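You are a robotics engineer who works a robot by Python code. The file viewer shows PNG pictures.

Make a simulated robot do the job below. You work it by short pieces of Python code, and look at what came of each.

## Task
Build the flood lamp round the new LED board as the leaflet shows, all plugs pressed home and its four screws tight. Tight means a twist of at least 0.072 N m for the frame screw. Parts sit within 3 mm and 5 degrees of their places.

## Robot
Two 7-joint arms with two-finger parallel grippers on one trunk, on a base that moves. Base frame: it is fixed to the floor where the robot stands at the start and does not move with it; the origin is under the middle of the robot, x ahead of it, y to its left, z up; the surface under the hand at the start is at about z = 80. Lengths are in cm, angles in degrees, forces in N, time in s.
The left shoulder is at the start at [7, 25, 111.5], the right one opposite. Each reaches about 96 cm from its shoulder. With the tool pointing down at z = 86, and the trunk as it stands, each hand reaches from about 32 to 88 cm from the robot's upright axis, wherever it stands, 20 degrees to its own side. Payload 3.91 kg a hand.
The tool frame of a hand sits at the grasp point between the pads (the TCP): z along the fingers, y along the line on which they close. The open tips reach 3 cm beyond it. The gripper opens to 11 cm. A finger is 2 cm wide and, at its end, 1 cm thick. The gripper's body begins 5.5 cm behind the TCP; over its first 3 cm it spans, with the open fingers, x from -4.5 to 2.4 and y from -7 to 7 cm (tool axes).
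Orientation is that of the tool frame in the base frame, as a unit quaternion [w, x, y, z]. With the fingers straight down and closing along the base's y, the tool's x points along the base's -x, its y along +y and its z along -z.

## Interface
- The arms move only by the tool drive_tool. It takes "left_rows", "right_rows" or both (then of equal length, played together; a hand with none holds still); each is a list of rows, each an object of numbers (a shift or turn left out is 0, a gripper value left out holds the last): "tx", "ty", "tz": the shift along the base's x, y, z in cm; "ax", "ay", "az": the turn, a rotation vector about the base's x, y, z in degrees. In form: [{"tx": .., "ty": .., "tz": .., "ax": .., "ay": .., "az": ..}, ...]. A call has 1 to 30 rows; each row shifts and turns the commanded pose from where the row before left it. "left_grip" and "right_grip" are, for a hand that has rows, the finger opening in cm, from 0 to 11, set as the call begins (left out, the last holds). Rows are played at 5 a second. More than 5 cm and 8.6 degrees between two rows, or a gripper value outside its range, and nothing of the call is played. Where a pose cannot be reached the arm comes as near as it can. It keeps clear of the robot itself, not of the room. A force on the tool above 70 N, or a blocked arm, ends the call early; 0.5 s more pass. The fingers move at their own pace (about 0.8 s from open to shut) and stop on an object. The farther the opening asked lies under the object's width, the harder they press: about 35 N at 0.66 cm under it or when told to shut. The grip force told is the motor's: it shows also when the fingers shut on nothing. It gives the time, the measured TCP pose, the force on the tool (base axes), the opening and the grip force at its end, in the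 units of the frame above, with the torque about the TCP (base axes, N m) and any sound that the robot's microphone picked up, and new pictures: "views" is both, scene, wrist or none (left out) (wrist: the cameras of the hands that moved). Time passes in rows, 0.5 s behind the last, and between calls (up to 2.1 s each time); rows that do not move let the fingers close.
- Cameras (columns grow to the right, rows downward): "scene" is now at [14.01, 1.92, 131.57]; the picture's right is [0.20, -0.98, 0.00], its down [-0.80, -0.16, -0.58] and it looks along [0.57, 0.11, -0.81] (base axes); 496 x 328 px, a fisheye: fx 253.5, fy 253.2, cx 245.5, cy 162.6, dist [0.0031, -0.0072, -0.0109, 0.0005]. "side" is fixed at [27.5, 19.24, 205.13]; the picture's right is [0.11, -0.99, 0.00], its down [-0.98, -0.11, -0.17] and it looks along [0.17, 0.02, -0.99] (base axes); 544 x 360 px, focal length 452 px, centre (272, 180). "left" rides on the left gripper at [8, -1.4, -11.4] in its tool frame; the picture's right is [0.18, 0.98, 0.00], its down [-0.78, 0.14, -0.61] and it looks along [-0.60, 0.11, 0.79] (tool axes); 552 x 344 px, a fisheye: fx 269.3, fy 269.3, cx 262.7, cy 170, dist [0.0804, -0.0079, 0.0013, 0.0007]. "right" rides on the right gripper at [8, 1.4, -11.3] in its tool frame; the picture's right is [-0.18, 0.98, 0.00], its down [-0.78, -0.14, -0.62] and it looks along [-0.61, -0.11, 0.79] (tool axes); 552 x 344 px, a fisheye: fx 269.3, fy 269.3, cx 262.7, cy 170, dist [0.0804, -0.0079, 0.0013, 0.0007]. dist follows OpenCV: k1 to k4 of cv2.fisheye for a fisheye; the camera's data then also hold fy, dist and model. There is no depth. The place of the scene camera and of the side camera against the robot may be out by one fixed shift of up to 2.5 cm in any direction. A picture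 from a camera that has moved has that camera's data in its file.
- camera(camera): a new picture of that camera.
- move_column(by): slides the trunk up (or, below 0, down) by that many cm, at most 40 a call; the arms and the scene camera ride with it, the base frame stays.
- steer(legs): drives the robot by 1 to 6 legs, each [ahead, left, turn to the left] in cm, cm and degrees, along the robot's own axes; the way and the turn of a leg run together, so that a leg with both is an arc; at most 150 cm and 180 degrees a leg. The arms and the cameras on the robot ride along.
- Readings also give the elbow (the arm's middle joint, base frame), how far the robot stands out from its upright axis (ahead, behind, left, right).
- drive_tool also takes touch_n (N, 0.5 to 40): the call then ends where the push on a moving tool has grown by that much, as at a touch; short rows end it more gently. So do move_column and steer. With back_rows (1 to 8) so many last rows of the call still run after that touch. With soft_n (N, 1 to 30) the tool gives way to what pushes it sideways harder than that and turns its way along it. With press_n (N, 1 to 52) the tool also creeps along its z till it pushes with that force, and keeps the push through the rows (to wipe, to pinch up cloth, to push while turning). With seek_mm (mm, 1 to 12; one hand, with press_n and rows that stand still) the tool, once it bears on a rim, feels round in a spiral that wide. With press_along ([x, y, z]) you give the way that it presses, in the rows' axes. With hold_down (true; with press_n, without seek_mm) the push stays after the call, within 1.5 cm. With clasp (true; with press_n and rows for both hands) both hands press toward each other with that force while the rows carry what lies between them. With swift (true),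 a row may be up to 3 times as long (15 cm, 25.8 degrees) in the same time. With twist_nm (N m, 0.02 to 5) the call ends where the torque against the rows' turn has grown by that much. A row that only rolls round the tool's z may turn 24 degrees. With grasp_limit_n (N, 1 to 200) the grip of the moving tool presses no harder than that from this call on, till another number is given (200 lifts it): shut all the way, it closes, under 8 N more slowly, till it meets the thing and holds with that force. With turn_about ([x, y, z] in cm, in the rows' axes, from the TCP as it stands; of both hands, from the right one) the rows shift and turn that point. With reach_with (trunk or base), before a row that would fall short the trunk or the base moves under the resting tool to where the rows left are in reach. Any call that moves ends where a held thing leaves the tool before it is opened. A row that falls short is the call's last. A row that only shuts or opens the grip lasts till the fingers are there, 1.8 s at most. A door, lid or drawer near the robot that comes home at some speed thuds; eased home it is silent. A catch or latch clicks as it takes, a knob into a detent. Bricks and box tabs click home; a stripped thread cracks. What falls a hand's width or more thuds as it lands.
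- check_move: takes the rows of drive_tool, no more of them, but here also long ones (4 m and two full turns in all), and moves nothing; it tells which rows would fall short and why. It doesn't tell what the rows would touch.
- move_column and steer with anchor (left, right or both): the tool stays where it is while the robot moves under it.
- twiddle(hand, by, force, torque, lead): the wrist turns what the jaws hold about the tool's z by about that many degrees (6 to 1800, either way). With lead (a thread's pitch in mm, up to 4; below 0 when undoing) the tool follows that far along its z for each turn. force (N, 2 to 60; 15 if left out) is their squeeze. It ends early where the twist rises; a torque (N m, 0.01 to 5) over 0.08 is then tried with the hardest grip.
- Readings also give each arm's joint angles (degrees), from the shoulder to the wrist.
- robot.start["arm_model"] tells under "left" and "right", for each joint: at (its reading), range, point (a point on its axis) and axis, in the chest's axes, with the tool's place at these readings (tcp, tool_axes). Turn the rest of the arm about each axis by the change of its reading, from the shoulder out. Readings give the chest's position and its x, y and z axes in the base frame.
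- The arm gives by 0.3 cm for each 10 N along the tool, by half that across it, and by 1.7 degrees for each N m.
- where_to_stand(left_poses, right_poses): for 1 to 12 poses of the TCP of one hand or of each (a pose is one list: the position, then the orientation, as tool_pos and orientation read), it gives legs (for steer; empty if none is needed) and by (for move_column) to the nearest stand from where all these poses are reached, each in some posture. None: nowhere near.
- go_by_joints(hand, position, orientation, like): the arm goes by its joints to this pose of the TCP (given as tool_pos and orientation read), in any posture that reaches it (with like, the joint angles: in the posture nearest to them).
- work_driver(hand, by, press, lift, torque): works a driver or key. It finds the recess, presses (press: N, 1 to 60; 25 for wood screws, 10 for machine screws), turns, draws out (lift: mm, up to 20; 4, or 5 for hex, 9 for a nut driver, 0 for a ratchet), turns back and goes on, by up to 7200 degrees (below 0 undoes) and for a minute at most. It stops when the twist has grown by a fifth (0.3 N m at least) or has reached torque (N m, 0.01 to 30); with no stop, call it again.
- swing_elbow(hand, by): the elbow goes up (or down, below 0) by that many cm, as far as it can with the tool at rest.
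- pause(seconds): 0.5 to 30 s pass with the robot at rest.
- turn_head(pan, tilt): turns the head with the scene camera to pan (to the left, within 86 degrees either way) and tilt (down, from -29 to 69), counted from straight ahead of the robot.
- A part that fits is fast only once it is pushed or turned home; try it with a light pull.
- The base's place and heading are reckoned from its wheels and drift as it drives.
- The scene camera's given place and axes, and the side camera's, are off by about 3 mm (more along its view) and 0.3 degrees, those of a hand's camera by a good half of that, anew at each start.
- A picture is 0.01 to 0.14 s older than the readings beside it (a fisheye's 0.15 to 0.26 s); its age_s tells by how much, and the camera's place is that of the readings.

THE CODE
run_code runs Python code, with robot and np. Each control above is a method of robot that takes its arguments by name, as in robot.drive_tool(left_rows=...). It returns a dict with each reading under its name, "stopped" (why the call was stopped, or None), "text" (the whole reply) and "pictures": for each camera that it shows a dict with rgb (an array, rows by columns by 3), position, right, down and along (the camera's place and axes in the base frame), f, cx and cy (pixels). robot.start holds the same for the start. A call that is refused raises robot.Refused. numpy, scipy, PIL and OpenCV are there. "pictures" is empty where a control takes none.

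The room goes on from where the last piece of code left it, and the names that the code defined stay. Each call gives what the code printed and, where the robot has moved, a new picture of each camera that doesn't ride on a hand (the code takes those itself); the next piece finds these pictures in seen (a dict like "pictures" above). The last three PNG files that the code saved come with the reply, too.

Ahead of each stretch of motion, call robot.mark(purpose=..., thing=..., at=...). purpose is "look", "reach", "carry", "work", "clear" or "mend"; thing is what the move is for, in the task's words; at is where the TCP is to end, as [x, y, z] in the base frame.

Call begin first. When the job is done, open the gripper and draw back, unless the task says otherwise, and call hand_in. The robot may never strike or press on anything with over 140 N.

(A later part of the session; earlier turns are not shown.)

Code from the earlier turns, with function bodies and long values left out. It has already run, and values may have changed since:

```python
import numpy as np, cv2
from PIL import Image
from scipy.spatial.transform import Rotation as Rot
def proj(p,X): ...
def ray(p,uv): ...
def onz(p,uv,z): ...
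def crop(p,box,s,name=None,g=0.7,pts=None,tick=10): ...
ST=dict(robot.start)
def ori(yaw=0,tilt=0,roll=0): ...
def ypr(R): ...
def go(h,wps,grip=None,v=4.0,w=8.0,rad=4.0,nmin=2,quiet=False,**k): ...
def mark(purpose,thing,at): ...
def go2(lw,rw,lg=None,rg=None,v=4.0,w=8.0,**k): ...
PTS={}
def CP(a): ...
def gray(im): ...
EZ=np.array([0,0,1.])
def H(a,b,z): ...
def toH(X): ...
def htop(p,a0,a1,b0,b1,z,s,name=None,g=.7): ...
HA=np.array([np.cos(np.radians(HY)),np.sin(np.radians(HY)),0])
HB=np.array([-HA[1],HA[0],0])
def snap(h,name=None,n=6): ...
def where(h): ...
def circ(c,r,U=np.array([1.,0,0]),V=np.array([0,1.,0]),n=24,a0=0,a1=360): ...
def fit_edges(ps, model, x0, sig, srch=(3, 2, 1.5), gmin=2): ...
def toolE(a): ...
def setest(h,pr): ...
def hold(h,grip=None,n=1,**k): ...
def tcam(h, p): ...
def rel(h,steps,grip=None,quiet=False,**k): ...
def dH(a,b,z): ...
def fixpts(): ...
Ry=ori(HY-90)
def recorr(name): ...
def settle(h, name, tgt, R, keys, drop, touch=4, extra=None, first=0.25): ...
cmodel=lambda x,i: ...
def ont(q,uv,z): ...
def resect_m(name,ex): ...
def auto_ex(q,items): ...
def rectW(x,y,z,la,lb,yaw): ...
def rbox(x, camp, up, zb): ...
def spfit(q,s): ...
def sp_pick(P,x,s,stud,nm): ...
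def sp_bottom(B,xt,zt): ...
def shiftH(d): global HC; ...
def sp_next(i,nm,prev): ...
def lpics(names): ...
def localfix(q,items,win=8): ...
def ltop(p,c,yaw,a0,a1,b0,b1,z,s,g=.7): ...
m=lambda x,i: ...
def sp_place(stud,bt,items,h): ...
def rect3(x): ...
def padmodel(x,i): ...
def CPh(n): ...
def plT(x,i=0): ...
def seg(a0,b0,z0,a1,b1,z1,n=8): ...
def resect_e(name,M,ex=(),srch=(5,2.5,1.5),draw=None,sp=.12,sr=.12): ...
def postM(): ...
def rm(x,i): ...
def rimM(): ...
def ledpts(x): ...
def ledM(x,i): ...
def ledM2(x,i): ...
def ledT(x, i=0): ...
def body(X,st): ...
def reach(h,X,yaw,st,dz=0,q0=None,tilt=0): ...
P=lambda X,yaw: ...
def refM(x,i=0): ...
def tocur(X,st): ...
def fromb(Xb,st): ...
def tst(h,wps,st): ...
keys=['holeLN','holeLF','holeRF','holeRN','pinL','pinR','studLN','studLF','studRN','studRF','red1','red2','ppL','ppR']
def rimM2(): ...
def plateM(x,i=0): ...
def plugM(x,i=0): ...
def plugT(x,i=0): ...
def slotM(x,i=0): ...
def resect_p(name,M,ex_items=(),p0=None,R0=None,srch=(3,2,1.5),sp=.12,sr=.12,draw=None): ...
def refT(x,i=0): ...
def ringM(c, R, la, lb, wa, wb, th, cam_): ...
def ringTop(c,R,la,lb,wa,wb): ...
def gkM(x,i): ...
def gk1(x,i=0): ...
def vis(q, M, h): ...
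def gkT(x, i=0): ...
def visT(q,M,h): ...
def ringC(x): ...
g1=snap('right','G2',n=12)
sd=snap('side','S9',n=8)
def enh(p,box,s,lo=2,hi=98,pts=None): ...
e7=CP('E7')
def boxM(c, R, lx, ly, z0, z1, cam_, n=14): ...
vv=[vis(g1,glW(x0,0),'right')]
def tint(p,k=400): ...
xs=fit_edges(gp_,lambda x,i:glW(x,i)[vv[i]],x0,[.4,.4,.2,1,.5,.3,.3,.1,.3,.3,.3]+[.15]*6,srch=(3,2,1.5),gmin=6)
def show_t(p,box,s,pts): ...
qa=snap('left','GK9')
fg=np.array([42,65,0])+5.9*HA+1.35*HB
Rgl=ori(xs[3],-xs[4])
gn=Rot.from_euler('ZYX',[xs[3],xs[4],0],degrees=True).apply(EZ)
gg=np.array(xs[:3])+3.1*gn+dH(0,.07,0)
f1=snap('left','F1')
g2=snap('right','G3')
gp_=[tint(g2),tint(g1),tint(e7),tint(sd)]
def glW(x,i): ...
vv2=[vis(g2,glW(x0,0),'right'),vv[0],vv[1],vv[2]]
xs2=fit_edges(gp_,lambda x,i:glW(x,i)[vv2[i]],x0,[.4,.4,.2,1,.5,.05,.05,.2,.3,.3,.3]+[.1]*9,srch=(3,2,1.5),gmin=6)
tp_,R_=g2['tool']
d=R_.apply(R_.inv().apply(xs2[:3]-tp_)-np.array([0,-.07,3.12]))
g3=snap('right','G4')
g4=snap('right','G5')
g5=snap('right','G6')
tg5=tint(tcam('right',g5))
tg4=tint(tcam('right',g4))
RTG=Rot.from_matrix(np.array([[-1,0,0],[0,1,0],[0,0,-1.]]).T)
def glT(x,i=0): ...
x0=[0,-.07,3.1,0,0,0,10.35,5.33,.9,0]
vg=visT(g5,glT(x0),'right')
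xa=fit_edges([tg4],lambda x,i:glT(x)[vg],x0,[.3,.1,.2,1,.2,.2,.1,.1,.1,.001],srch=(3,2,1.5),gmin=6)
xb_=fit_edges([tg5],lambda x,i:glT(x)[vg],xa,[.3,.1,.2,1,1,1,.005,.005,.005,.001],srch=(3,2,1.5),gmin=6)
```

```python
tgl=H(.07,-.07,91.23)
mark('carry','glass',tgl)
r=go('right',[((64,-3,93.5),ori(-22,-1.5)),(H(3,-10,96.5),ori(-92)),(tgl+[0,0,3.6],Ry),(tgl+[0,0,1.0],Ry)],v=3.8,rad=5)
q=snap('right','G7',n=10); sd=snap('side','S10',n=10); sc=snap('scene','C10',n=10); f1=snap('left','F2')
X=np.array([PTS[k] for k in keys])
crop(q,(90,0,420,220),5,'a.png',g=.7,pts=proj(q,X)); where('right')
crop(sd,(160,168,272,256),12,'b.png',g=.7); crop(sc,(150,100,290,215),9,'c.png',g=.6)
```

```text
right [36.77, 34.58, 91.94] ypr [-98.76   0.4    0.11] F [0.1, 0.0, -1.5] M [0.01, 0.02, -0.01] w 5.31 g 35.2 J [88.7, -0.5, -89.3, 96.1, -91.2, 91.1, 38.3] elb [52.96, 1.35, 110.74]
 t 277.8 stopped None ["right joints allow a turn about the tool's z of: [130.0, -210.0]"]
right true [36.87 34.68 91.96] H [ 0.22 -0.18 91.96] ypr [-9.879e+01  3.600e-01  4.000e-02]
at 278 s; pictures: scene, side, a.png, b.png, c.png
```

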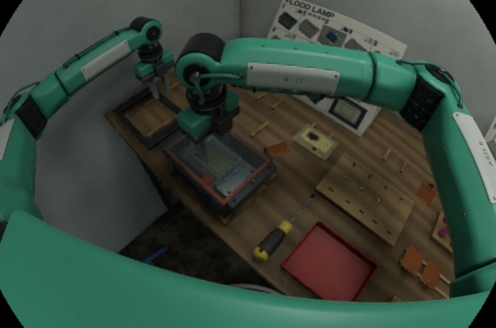

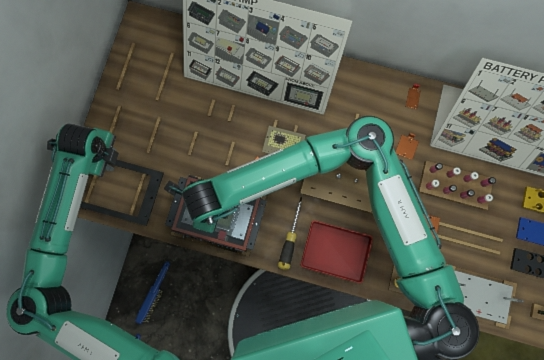

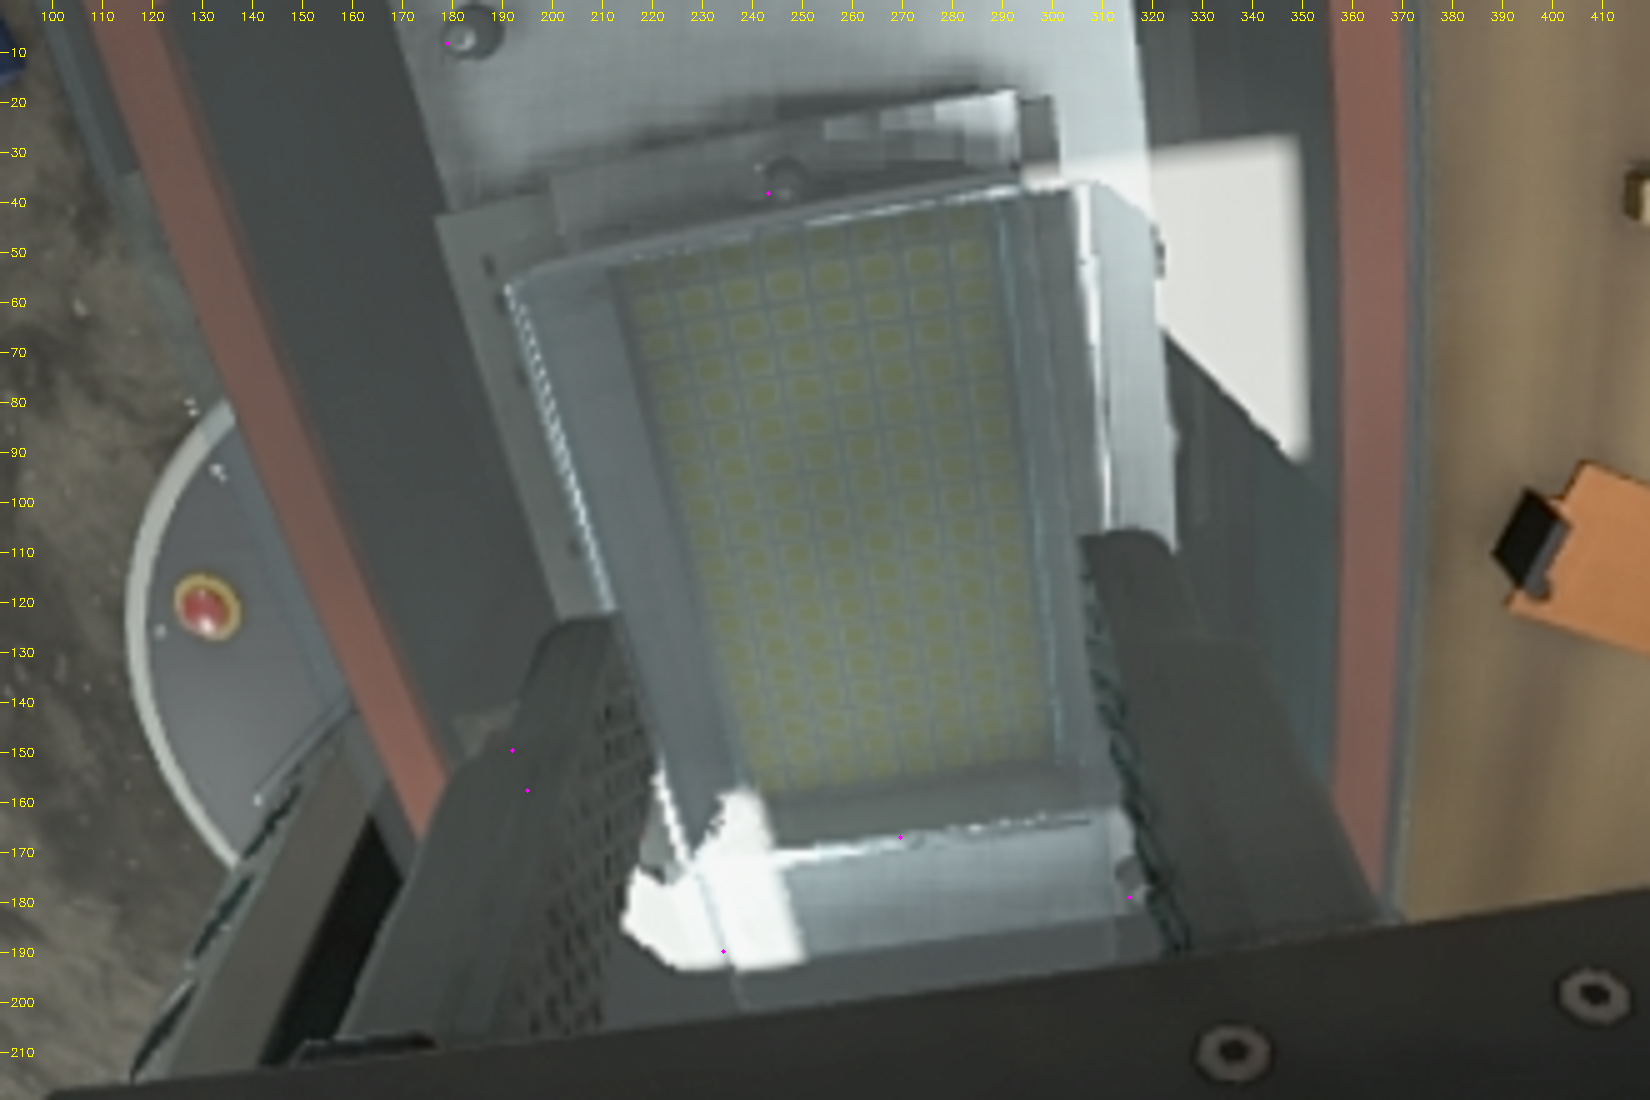

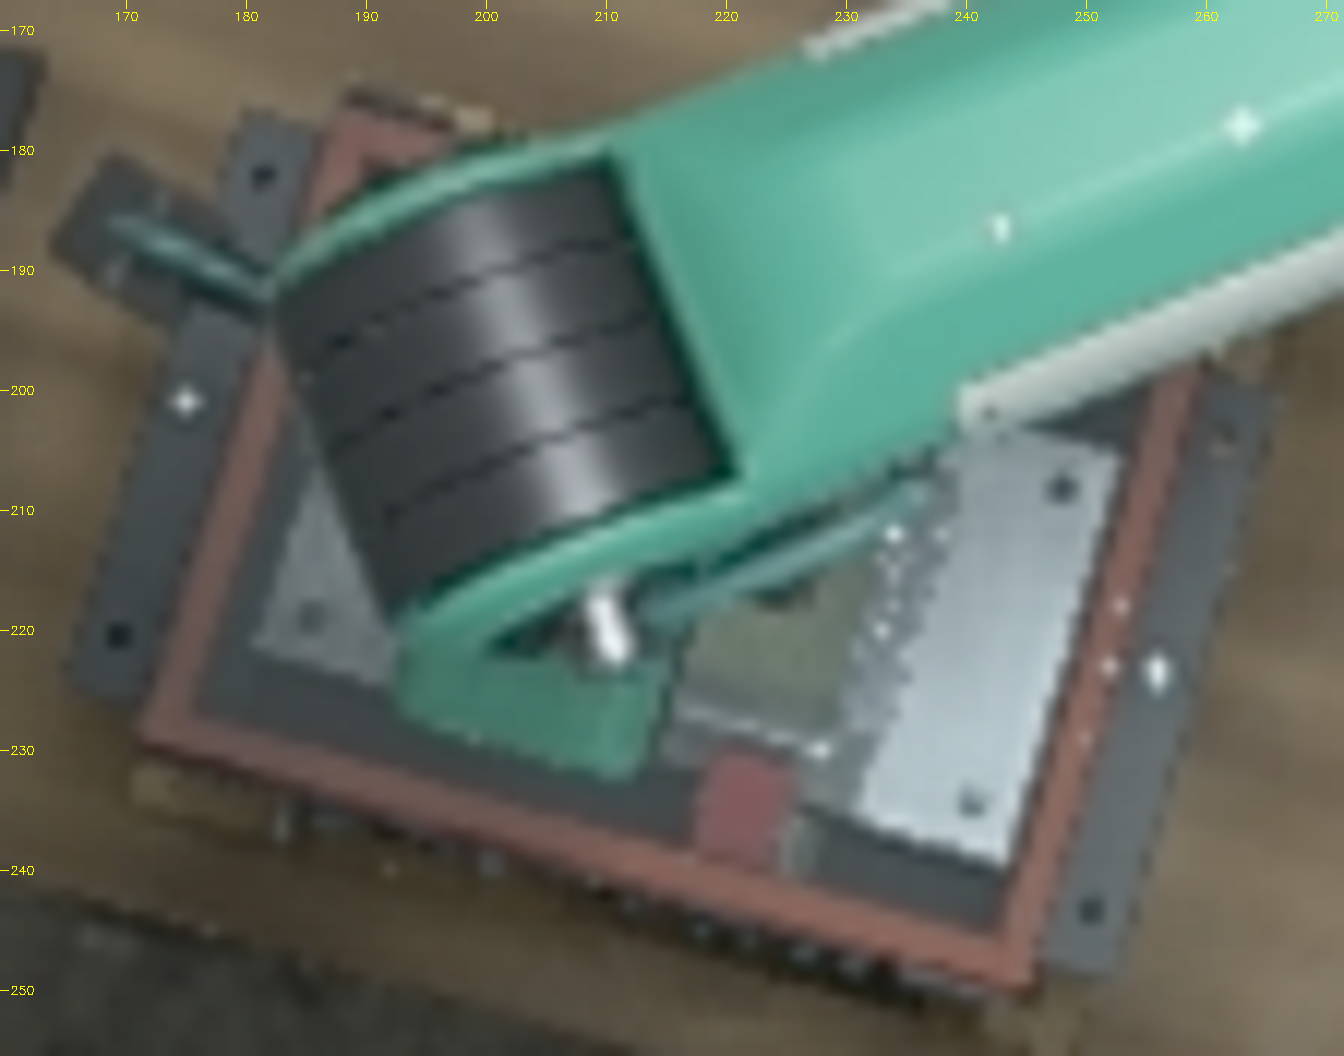

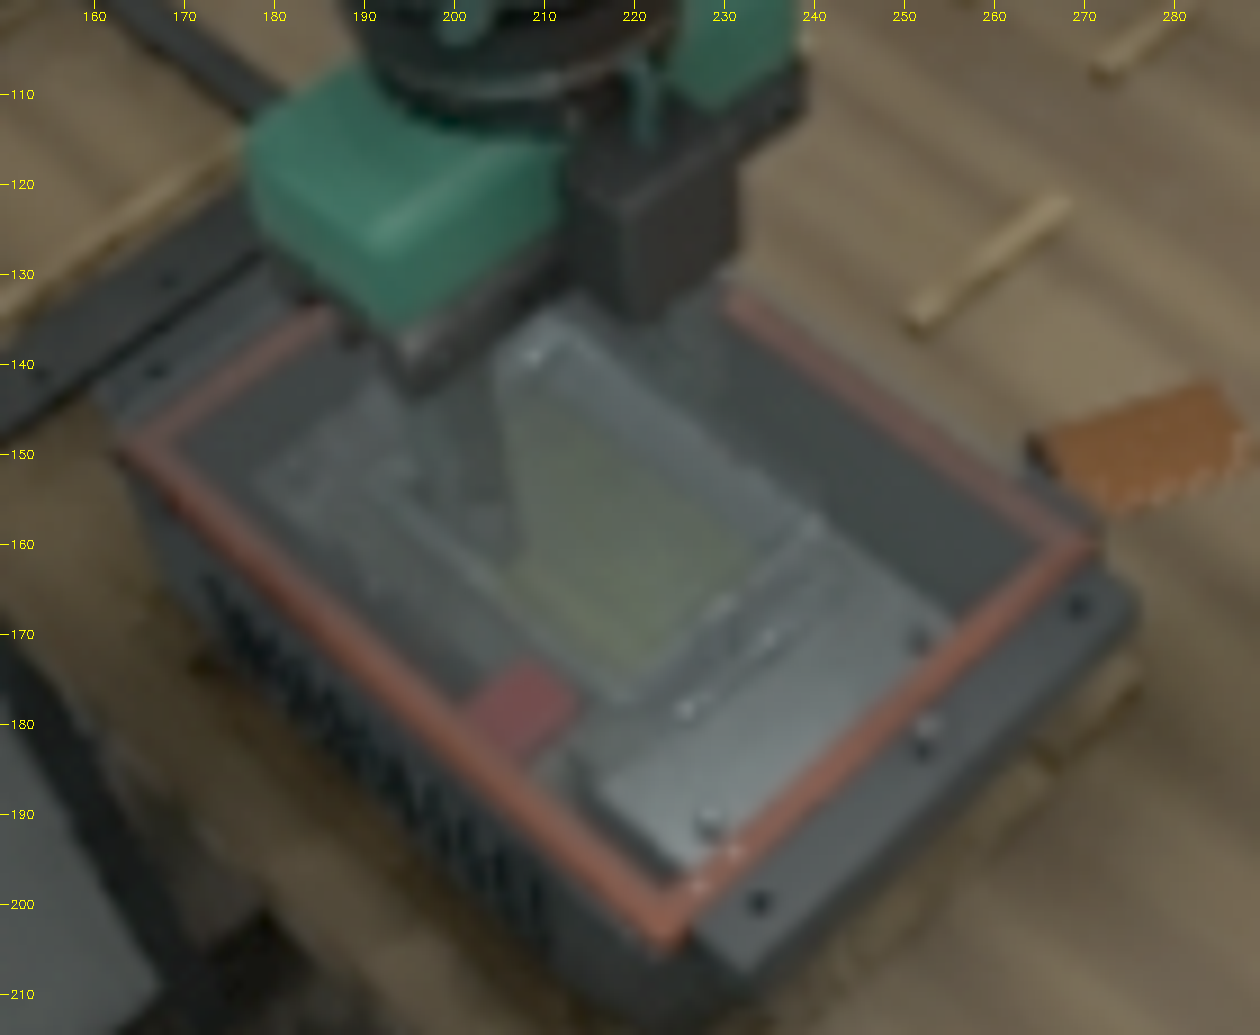

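```python
gz=87.84
Mq=np.concatenate([seg(7.1,-3,gz,7.1,6.5,gz,12),seg(-7.14,-1,gz,-7.14,6.5,gz,12),seg(6.33,-3,87.45,6.33,1,87.45,5),seg(4.6,5.5,85.08,4.6,7.5,85.08,5),seg(-4.6,5.6,85.08,-4.6,8,85.08,6),seg(-1,-8.65,85.08,3,-8.65,85.08,8),circ(H(-3.59,7.51,85.08),.38,n=14),seg(-4.4,5.38,86.02,-3.3,5.38,86.02,5),seg(3.05,5.36,86.02,3.3,5.36,86.02,2)])
p0=q['tool'][0]+dH(-.2,0,0)
q=resect_p('G7',Mq,[],p0=p0,sp=.2,srch=(3,2,1.5),draw='a.png')
tp_,R_=q['tool']
tg7=tint(tcam('right',q))
def glC(x):
    R=Rot.from_euler('ZXY',x[3:6],degrees=True)*RTG; c=np.array(x[:3])
    return np.array([c+R.apply([i*9.84,j*7.1,-.35]) for i,j in((1,1),(1,-1),(-1,-1),(-1,1))])
xin=np.r_[.045,-.07,3.04,0,0,-.3,xb_[6:]]
print(toH(R_.apply(glC(xin))+tp_).round(2))
Image.fromarray(crop(q,(90,0,420,220),5,g=.7,pts=proj(tg7,glT(xin)[:,:3]))).save('b.png')
```

```text
resect G7 60 / 69 rms 0.56 [-0.22 -0.06 -0.12 -0.05 -0.01 -0.03] []
right true [36.74 34.71 91.86] H [ 9.000e-02 -1.700e-01  9.186e+01] ypr [-9.884e+01  3.700e-01 -2.000e-02]
[[  7.16  -9.96  88.59]
 [ -7.04 -10.02  88.59]
 [ -7.13   9.66  88.36]
 [  7.07   9.72  88.36]]
at 278 s; pictures: a.png, b.png
```

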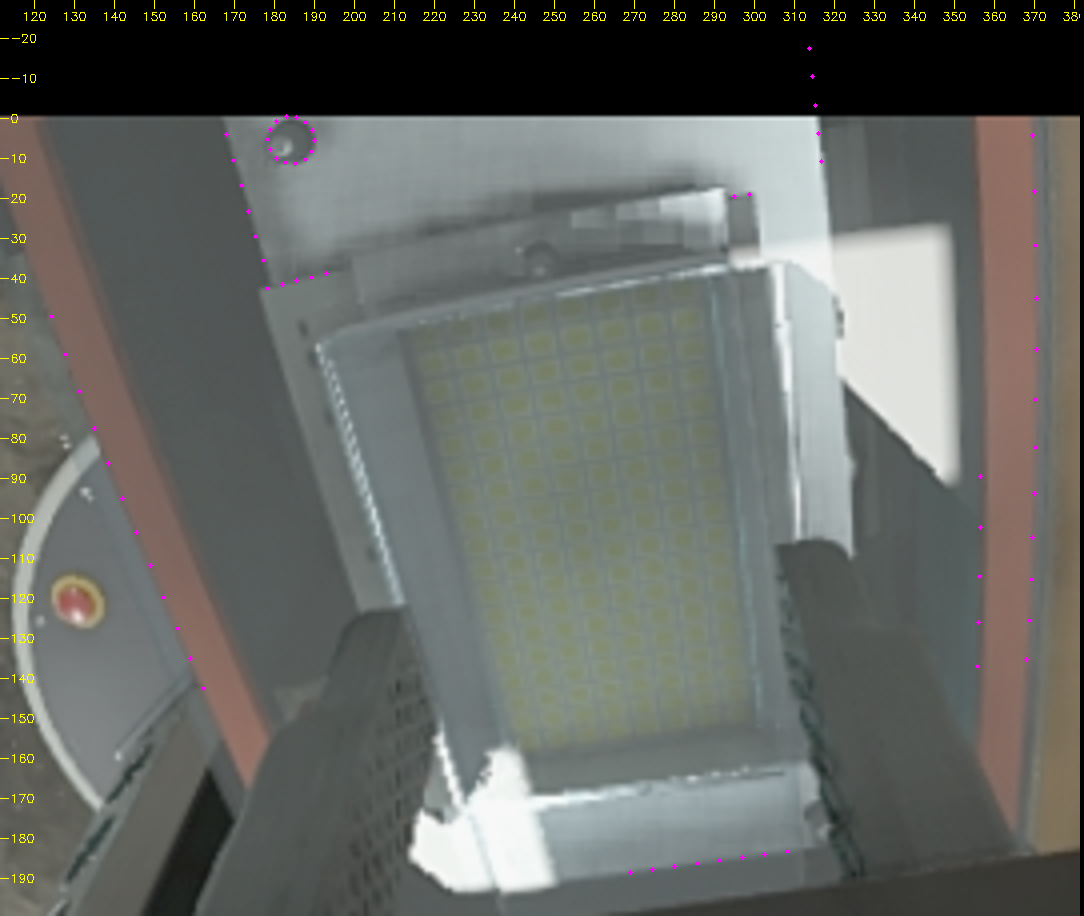

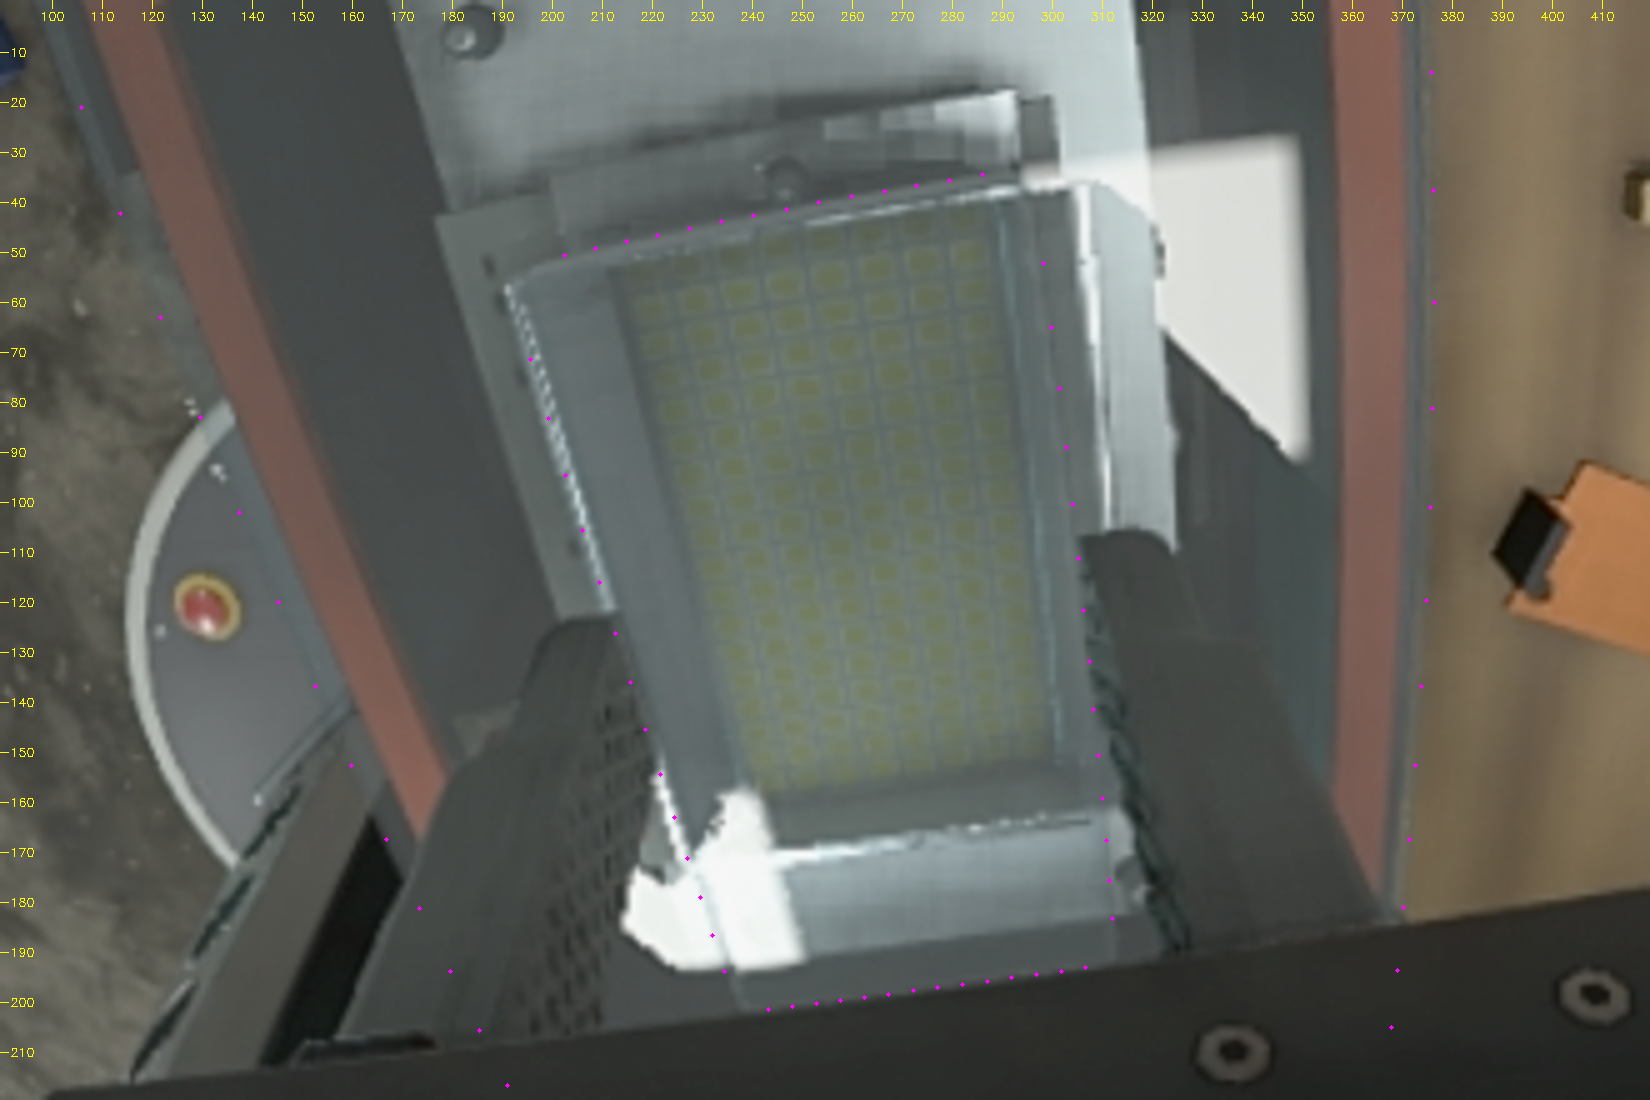

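```python
rv=HA*.5+EZ*(-.22)
r=rel('right',[tuple(dH(-.02,.12,-.12))+tuple(rv)])
q=snap('right','G8',n=10); sd=snap('side','S11',n=12); sc=snap('scene','C11',n=12)
q=resect_p('G8',Mq,[],p0=tp_+dH(-.02,.12,-.12),sp=.2,srch=(3,2,1.5))
tp_,R_=q['tool']; Cw=R_.apply(glC(xin))+tp_; print(toH(Cw).round(2))
a=htop(sd,-9,9,7,13,88.6,50,g=.6); b=htop(sd,-9,9,-13,-7,88.6,50,g=.6); c_=htop(sc,-9,9,7,13,88.6,50,g=.55); d_=htop(sc,-9,9,-13,-7,88.6,50,g=.55)
Image.fromarray(np.concatenate([a,b,c_,d_],1)).save('a.png')
```

```text
right [36.75, 34.76, 91.74] ypr [-9.924e+01 -1.600e-01 -1.000e-02] F [-0.1, 1.7, -1.4] M [0.03, -0.01, -0.01] w 5.31 g 34.9 J [88.6, -0.4, -89.3, 96.3, -91.7, 90.6, 38.9] elb [52.76, 1.07, 110.72]
 t 278.4 stopped None ["right joints allow a turn about the tool's z of: [130.0, -210.0]"]
resect G8 62 / 69 rms 0.55 [ 0.07 -0.13 -0.1  -0.02 -0.02 -0.02] []
right true [36.83 34.64 91.8 ] H [ 0.19 -0.23 91.8 ] ypr [-9.93e+01 -2.60e-01 -5.00e-02]
[[  7.18 -10.04  88.41]
 [ -7.02  -9.98  88.42]
 [ -6.95   9.7   88.41]
 [  7.25   9.64  88.39]]
at 278 s; pictures: scene, side, a.png
```

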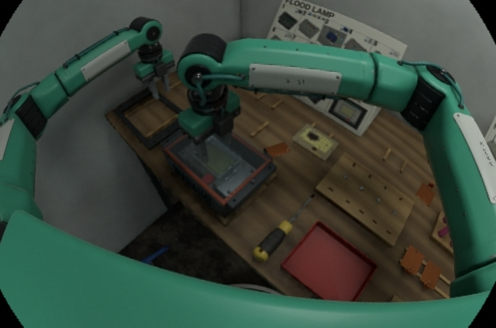

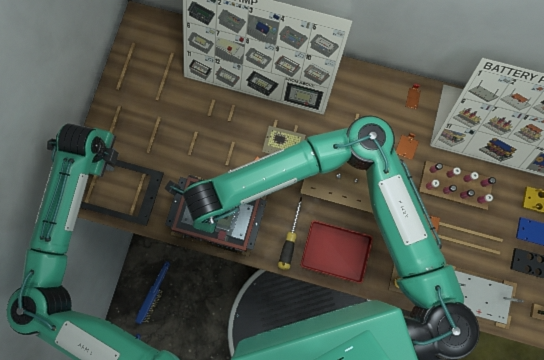

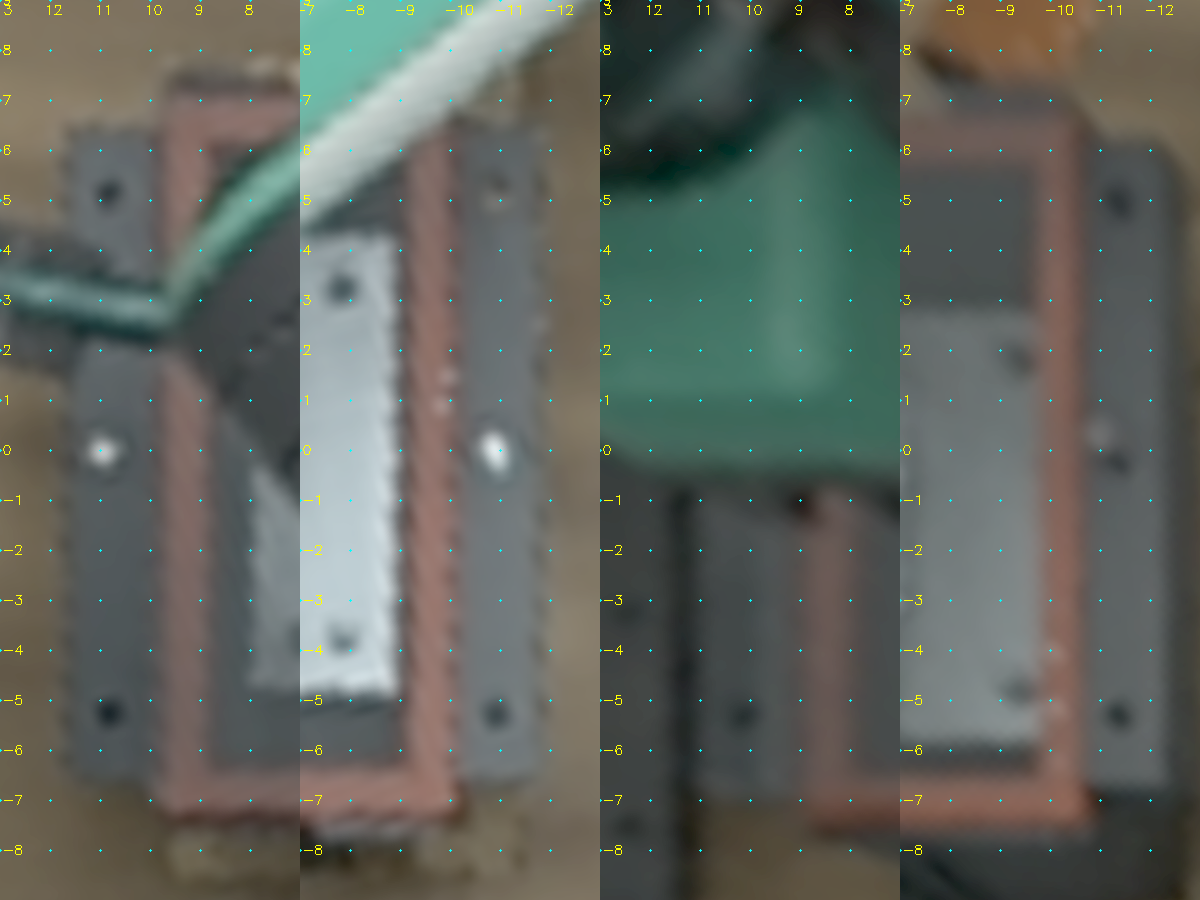

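```python
r=rel('right',[tuple(dH(-.11,.12,-.08))+(0,0,.1)])
q=snap('right','G9',n=10)
q=resect_p('G9',Mq,[],p0=tp_+dH(-.11,.12,-.08),sp=.2,srch=(3,2,1.5))
tp_,R_=q['tool']; Cw=R_.apply(glC(xin))+tp_; print(toH(Cw).round(2))
```

```text
right [36.7, 34.91, 91.77] ypr [-9.924e+01 -1.600e-01 -1.000e-02] F [0.0, -0.4, -1.9] M [0.0, 0.0, 0.04] w 5.31 g 35.1 J [88.5, -0.7, -89.4, 96.0, -91.8, 90.5, 38.9] elb [52.56, 1.58, 110.74]
 t 279.0 stopped None ["right joints allow a turn about the tool's z of: [130.0, -210.0]"]
resect G9 62 / 69 rms 0.55 [ 0.04 -0.19 -0.23 -0.01 -0.02 -0.02] []
right true [36.8 34.8 91.7] H [ 1.30e-01 -7.00e-02  9.17e+01] ypr [-9.928e+01 -1.400e-01 -7.000e-02]
[[ 7.12 -9.88 88.33]
 [-7.08 -9.84 88.35]
 [-7.01  9.84 88.3 ]
 [ 7.19  9.8  88.28]]
at 279 s; pictures: scene, side
```

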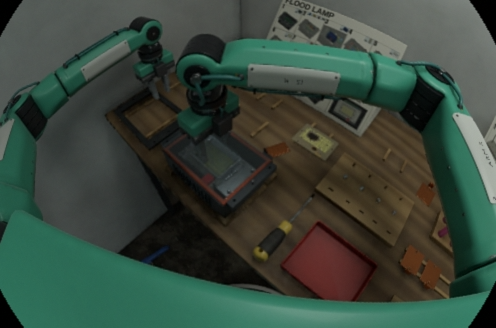

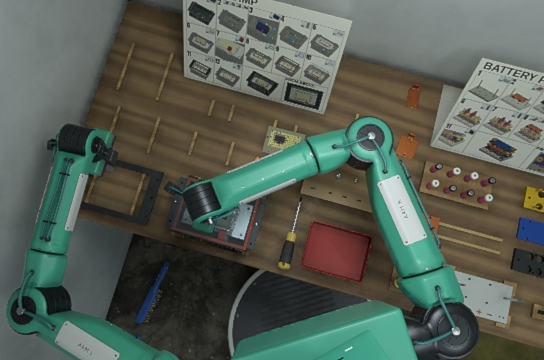

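```python
r=rel('right',[tuple(dH(-.04,0,-.15))]+[(0,0,-.15)]*5,touch_n=5)
q=snap('right','G10',n=10)
q=resect_p('G10',Mq,[],p0=tp_+dH(-.04,0,-.45),sp=.2,srch=(3,2,1.5))
tp_,R_=q['tool']; Cw=R_.apply(glC(xin))+tp_; print(toH(Cw).round(2))
tg7=tint(tcam('right',q))
Image.fromarray(crop(q,(90,0,420,220),5,g=.7,pts=proj(tg7,glT(xin)[:,:3]))).save('a.png')
sc=snap('scene',n=12); crop(sc,(150,100,290,215),9,'b.png',g=.6)
```

```text
right [36.66, 34.97, 91.34] ypr [-99.24  -0.67   0.27] F [-1.0, 1.4, 0.7] M [0.08, -0.06, -0.01] w 5.31 g 35.0 J [88.2, -0.6, -89.7, 96.2, -92.4, 90.0, 38.9] elb [53.08, 1.46, 110.37]
 t 280.8 stopped stopped in row 6 (right hand): the force on the tool changed by as much as was asked; the commanded pose now lies on the row's line, as far along as the tool got ["right joints allow a turn about the tool's z of: [140.0, -210.0]", "stopped in row 6 (right hand): the force on the tool changed by as much as was asked; the commanded pose now lies on the row's line, as far along as the tool got"]
resect G10 65 / 69 rms 0.56 [-0.06 -0.15 -0.25  0.18 -0.02 -0.02] []
right true [36.68 34.91 91.2 ] H [-0.00e+00  2.00e-02  9.12e+01] ypr [-9.923e+01 -7.900e-01  6.000e-02]
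[[ 7.01 -9.75 87.74]
 [-7.19 -9.72 87.72]
 [-7.15  9.96 87.89]
 [ 7.05  9.93 87.9 ]]
at 281 s; pictures: scene, side, a.png, b.png
```

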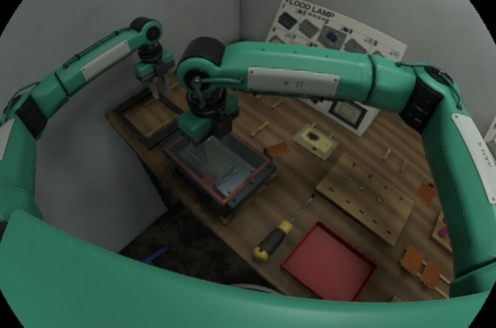

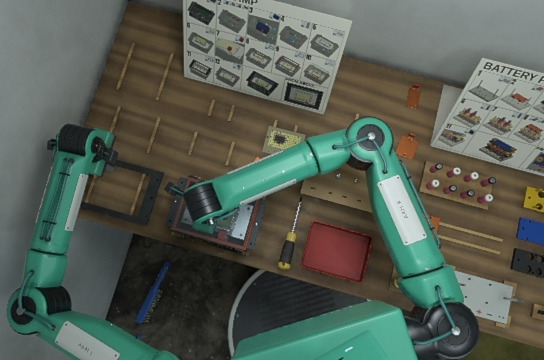

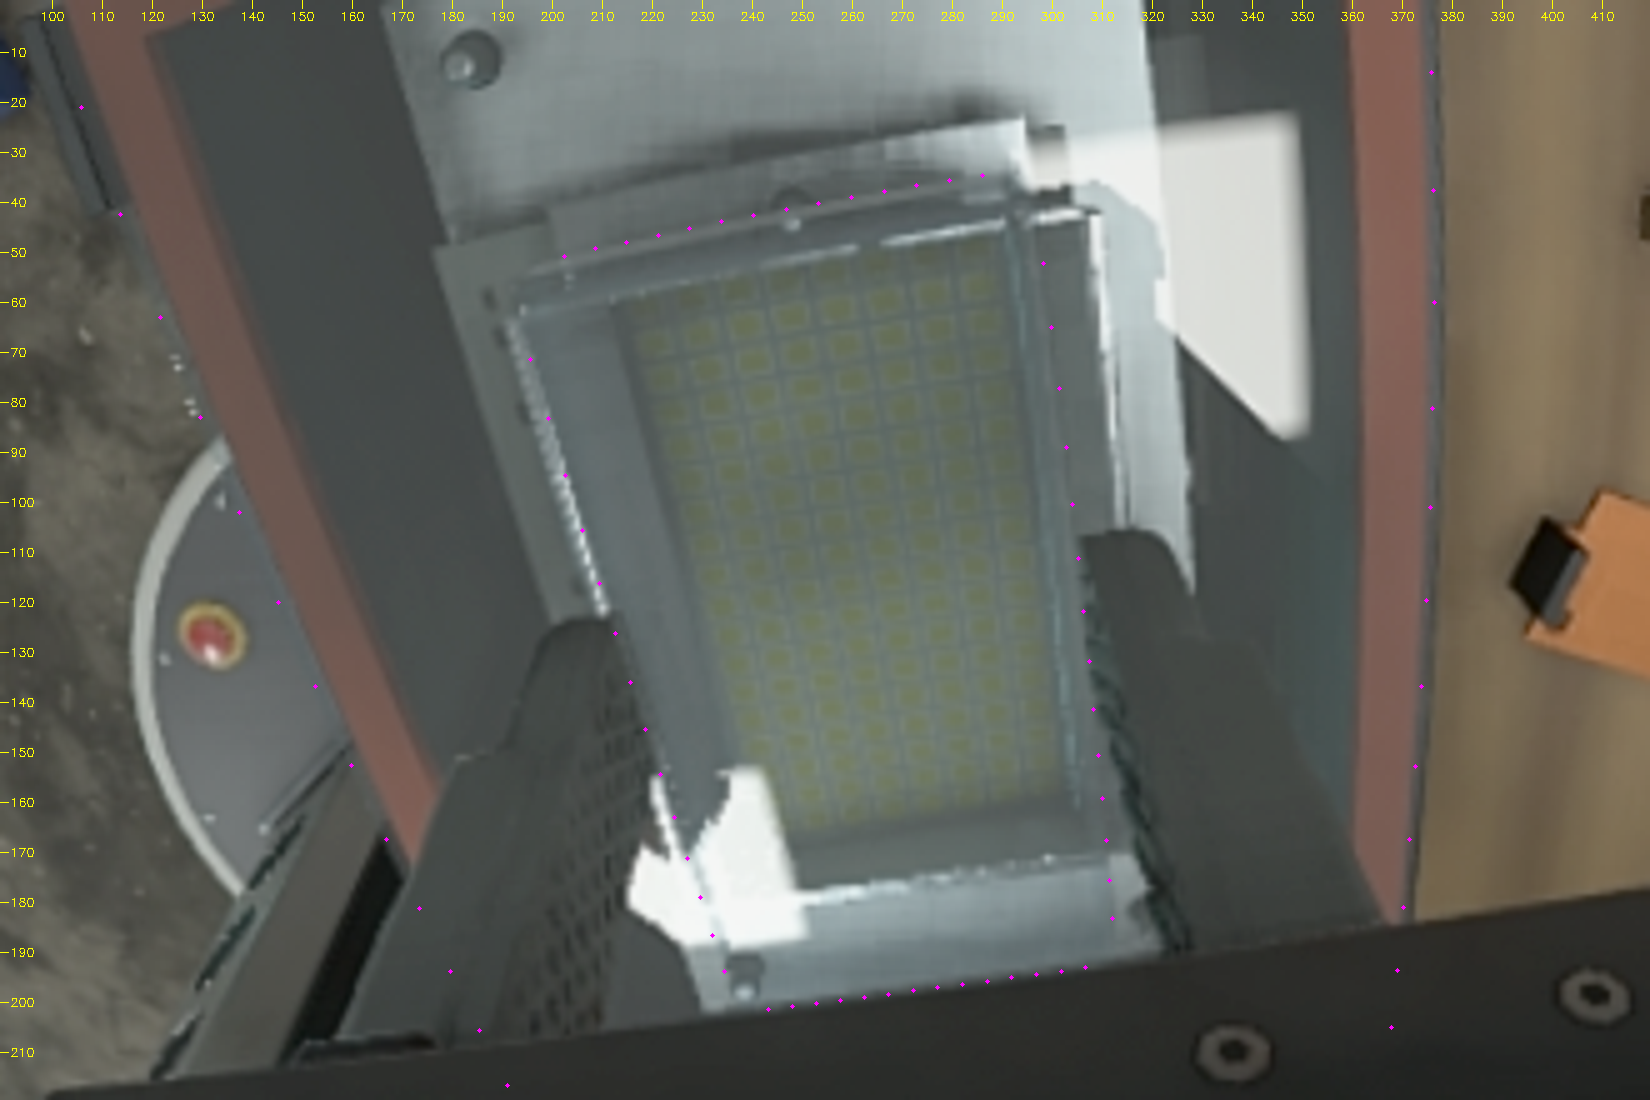

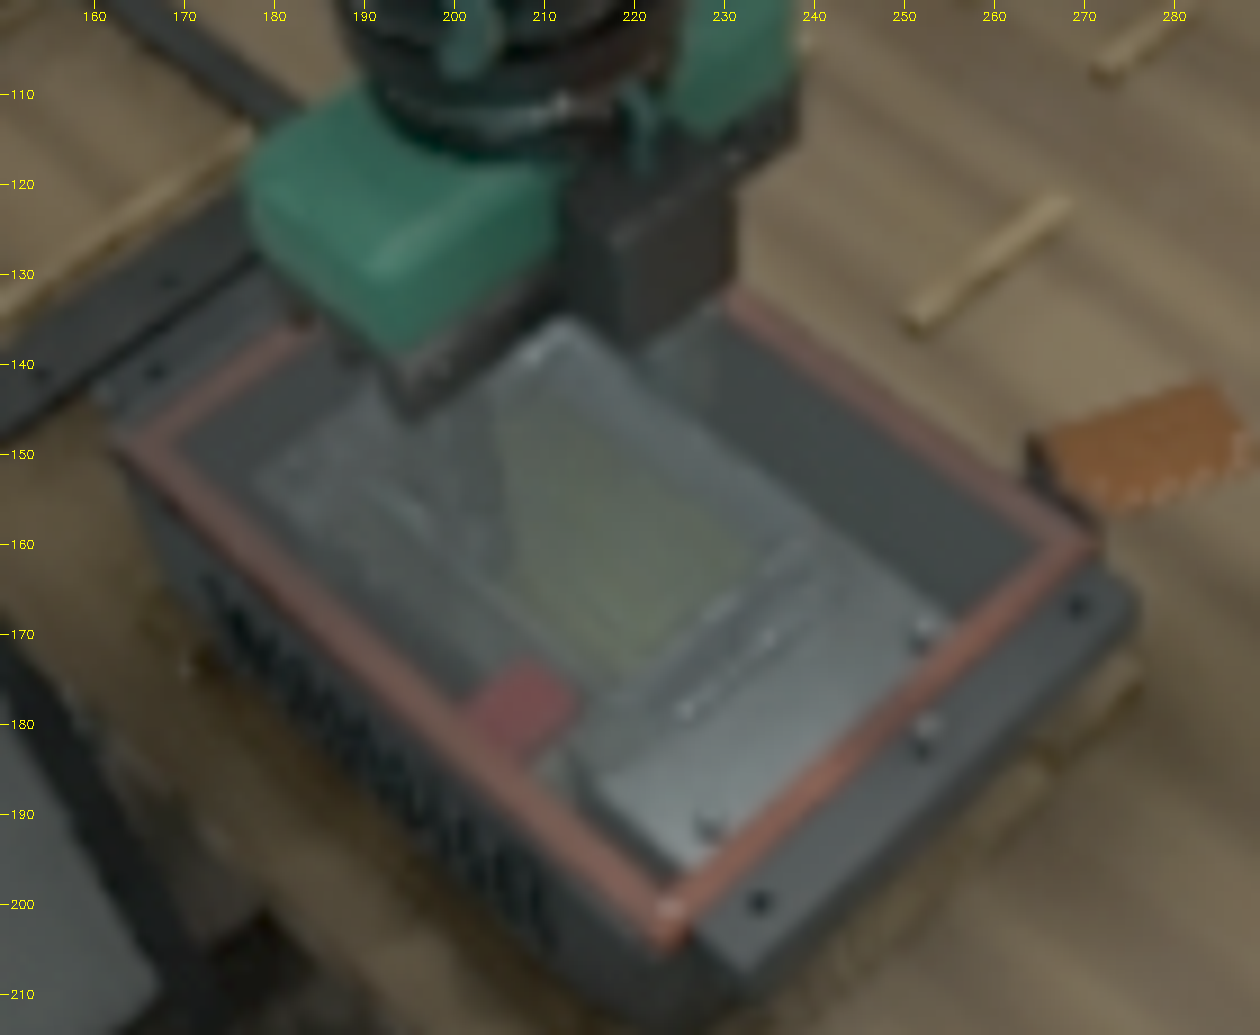

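```python
def lampedge(nm):
    p=CP(nm); g=gray(p['rgb']).astype(float)
    col=g[5:45,338:344].mean(1); d=np.diff(col); j=d.argmax(); v=5+j+.5+(d[j+1]-d[j-1])/(2*(2*d[j]-d[j-1]-d[j+1]))
    row=g[50:60,340:356].mean(0); d=-np.diff(row); j=d.argmax(); u=340+j+.5+(d[j+1]-d[j-1])/(2*(2*d[j]-d[j-1]-d[j+1]))
    r1=ray(p,np.array([340.5,v])); r2=ray(p,np.array([u,54.5]))
    # lamp ~ 170 cm above the glass
    X1=onz(p,[340.5,v],88.2-170); X2=onz(p,[u,54.5],88.2-170)
    print(nm,round(v,2),round(u,2),'b',toH(X1)[1].round(2),'a',toH(X2)[0].round(2),'tool',ypr(toolE(nm)[1]))
for nm in('G7','G8','G9','G10'): lampedge(nm)
r=hold('right',n=2) if False else None
print(ST['right_moment'],ST['right_wrist_force'])
```

```text
G7 27.03 350.32 b -26.31 a 53.65 tool [-9.884e+01  3.700e-01 -2.000e-02]
G8 23.71 350.42 b -22.57 a 53.19 tool [-9.93e+01 -2.60e-01 -5.00e-02]
G9 23.9 350.38 b -22.86 a 53.04 tool [-9.928e+01 -1.400e-01 -7.000e-02]
G10 22.65 350.42 b -19.84 a 53.14 tool [-9.923e+01 -7.900e-01  6.000e-02]
[0.08, -0.06, -0.01] [-1.0, 1.4, 0.7]
at 281 s; pictures: none, as the robot has not moved
```

```python
r=rel('right',[tuple(dH(.03,-.12,.03)),(0,0,0)]+[(0,0,-.12)]*4,touch_n=5)
q=snap('right','G11',n=10)
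q=resect_p('G11',Mq,[],p0=tp_+dH(.03,-.12,-.1),sp=.2,srch=(3,2,1.5))
tp_,R_=q['tool']; Cw=R_.apply(glC(xin))+tp_; print(toH(Cw).round(2)); lampedge('G11')
Image.fromarray(crop(q,(90,0,420,220),5,g=.7,pts=proj(tg7,glT(xin)[:,:3]))).save('a.png')
```

```text
right [36.55, 34.91, 91.22] ypr [-9.908e+01  7.000e-02  9.000e-02] F [0.3, -0.2, -1.2] M [0.06, -0.01, 0.02] w 5.31 g 35.3 J [88.2, -0.7, -89.9, 96.0, -92.0, 90.4, 38.7] elb [52.58, 1.04, 110.18]
 t 282.7 stopped stopped in row 6 (right hand): the force on the tool changed by as much as was asked; the commanded pose now lies on the row's line, as far along as the tool got ["right joints allow a turn about the tool's z of: [140.0, -210.0]", "stopped in row 6 (right hand): the force on the tool changed by as much as was asked; the commanded pose now lies on the row's line, as far along as the tool got"]
resect G11 62 / 69 rms 0.57 [ 0.09  0.05 -0.18  0.11  0.    0.07] []
right true [36.72 34.82 91.21] H [ 5.000e-02 -7.000e-02  9.121e+01] ypr [-9.891e+01 -3.000e-02  4.000e-02]
[[ 7.11 -9.84 87.87]
 [-7.09 -9.89 87.86]
 [-7.15  9.79 87.77]
 [ 7.05  9.84 87.78]]
G11 25.59 350.48 b -23.94 a 53.57 tool [-9.891e+01 -3.000e-02  4.000e-02]
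at 283 s; pictures: scene, side, a.png
```

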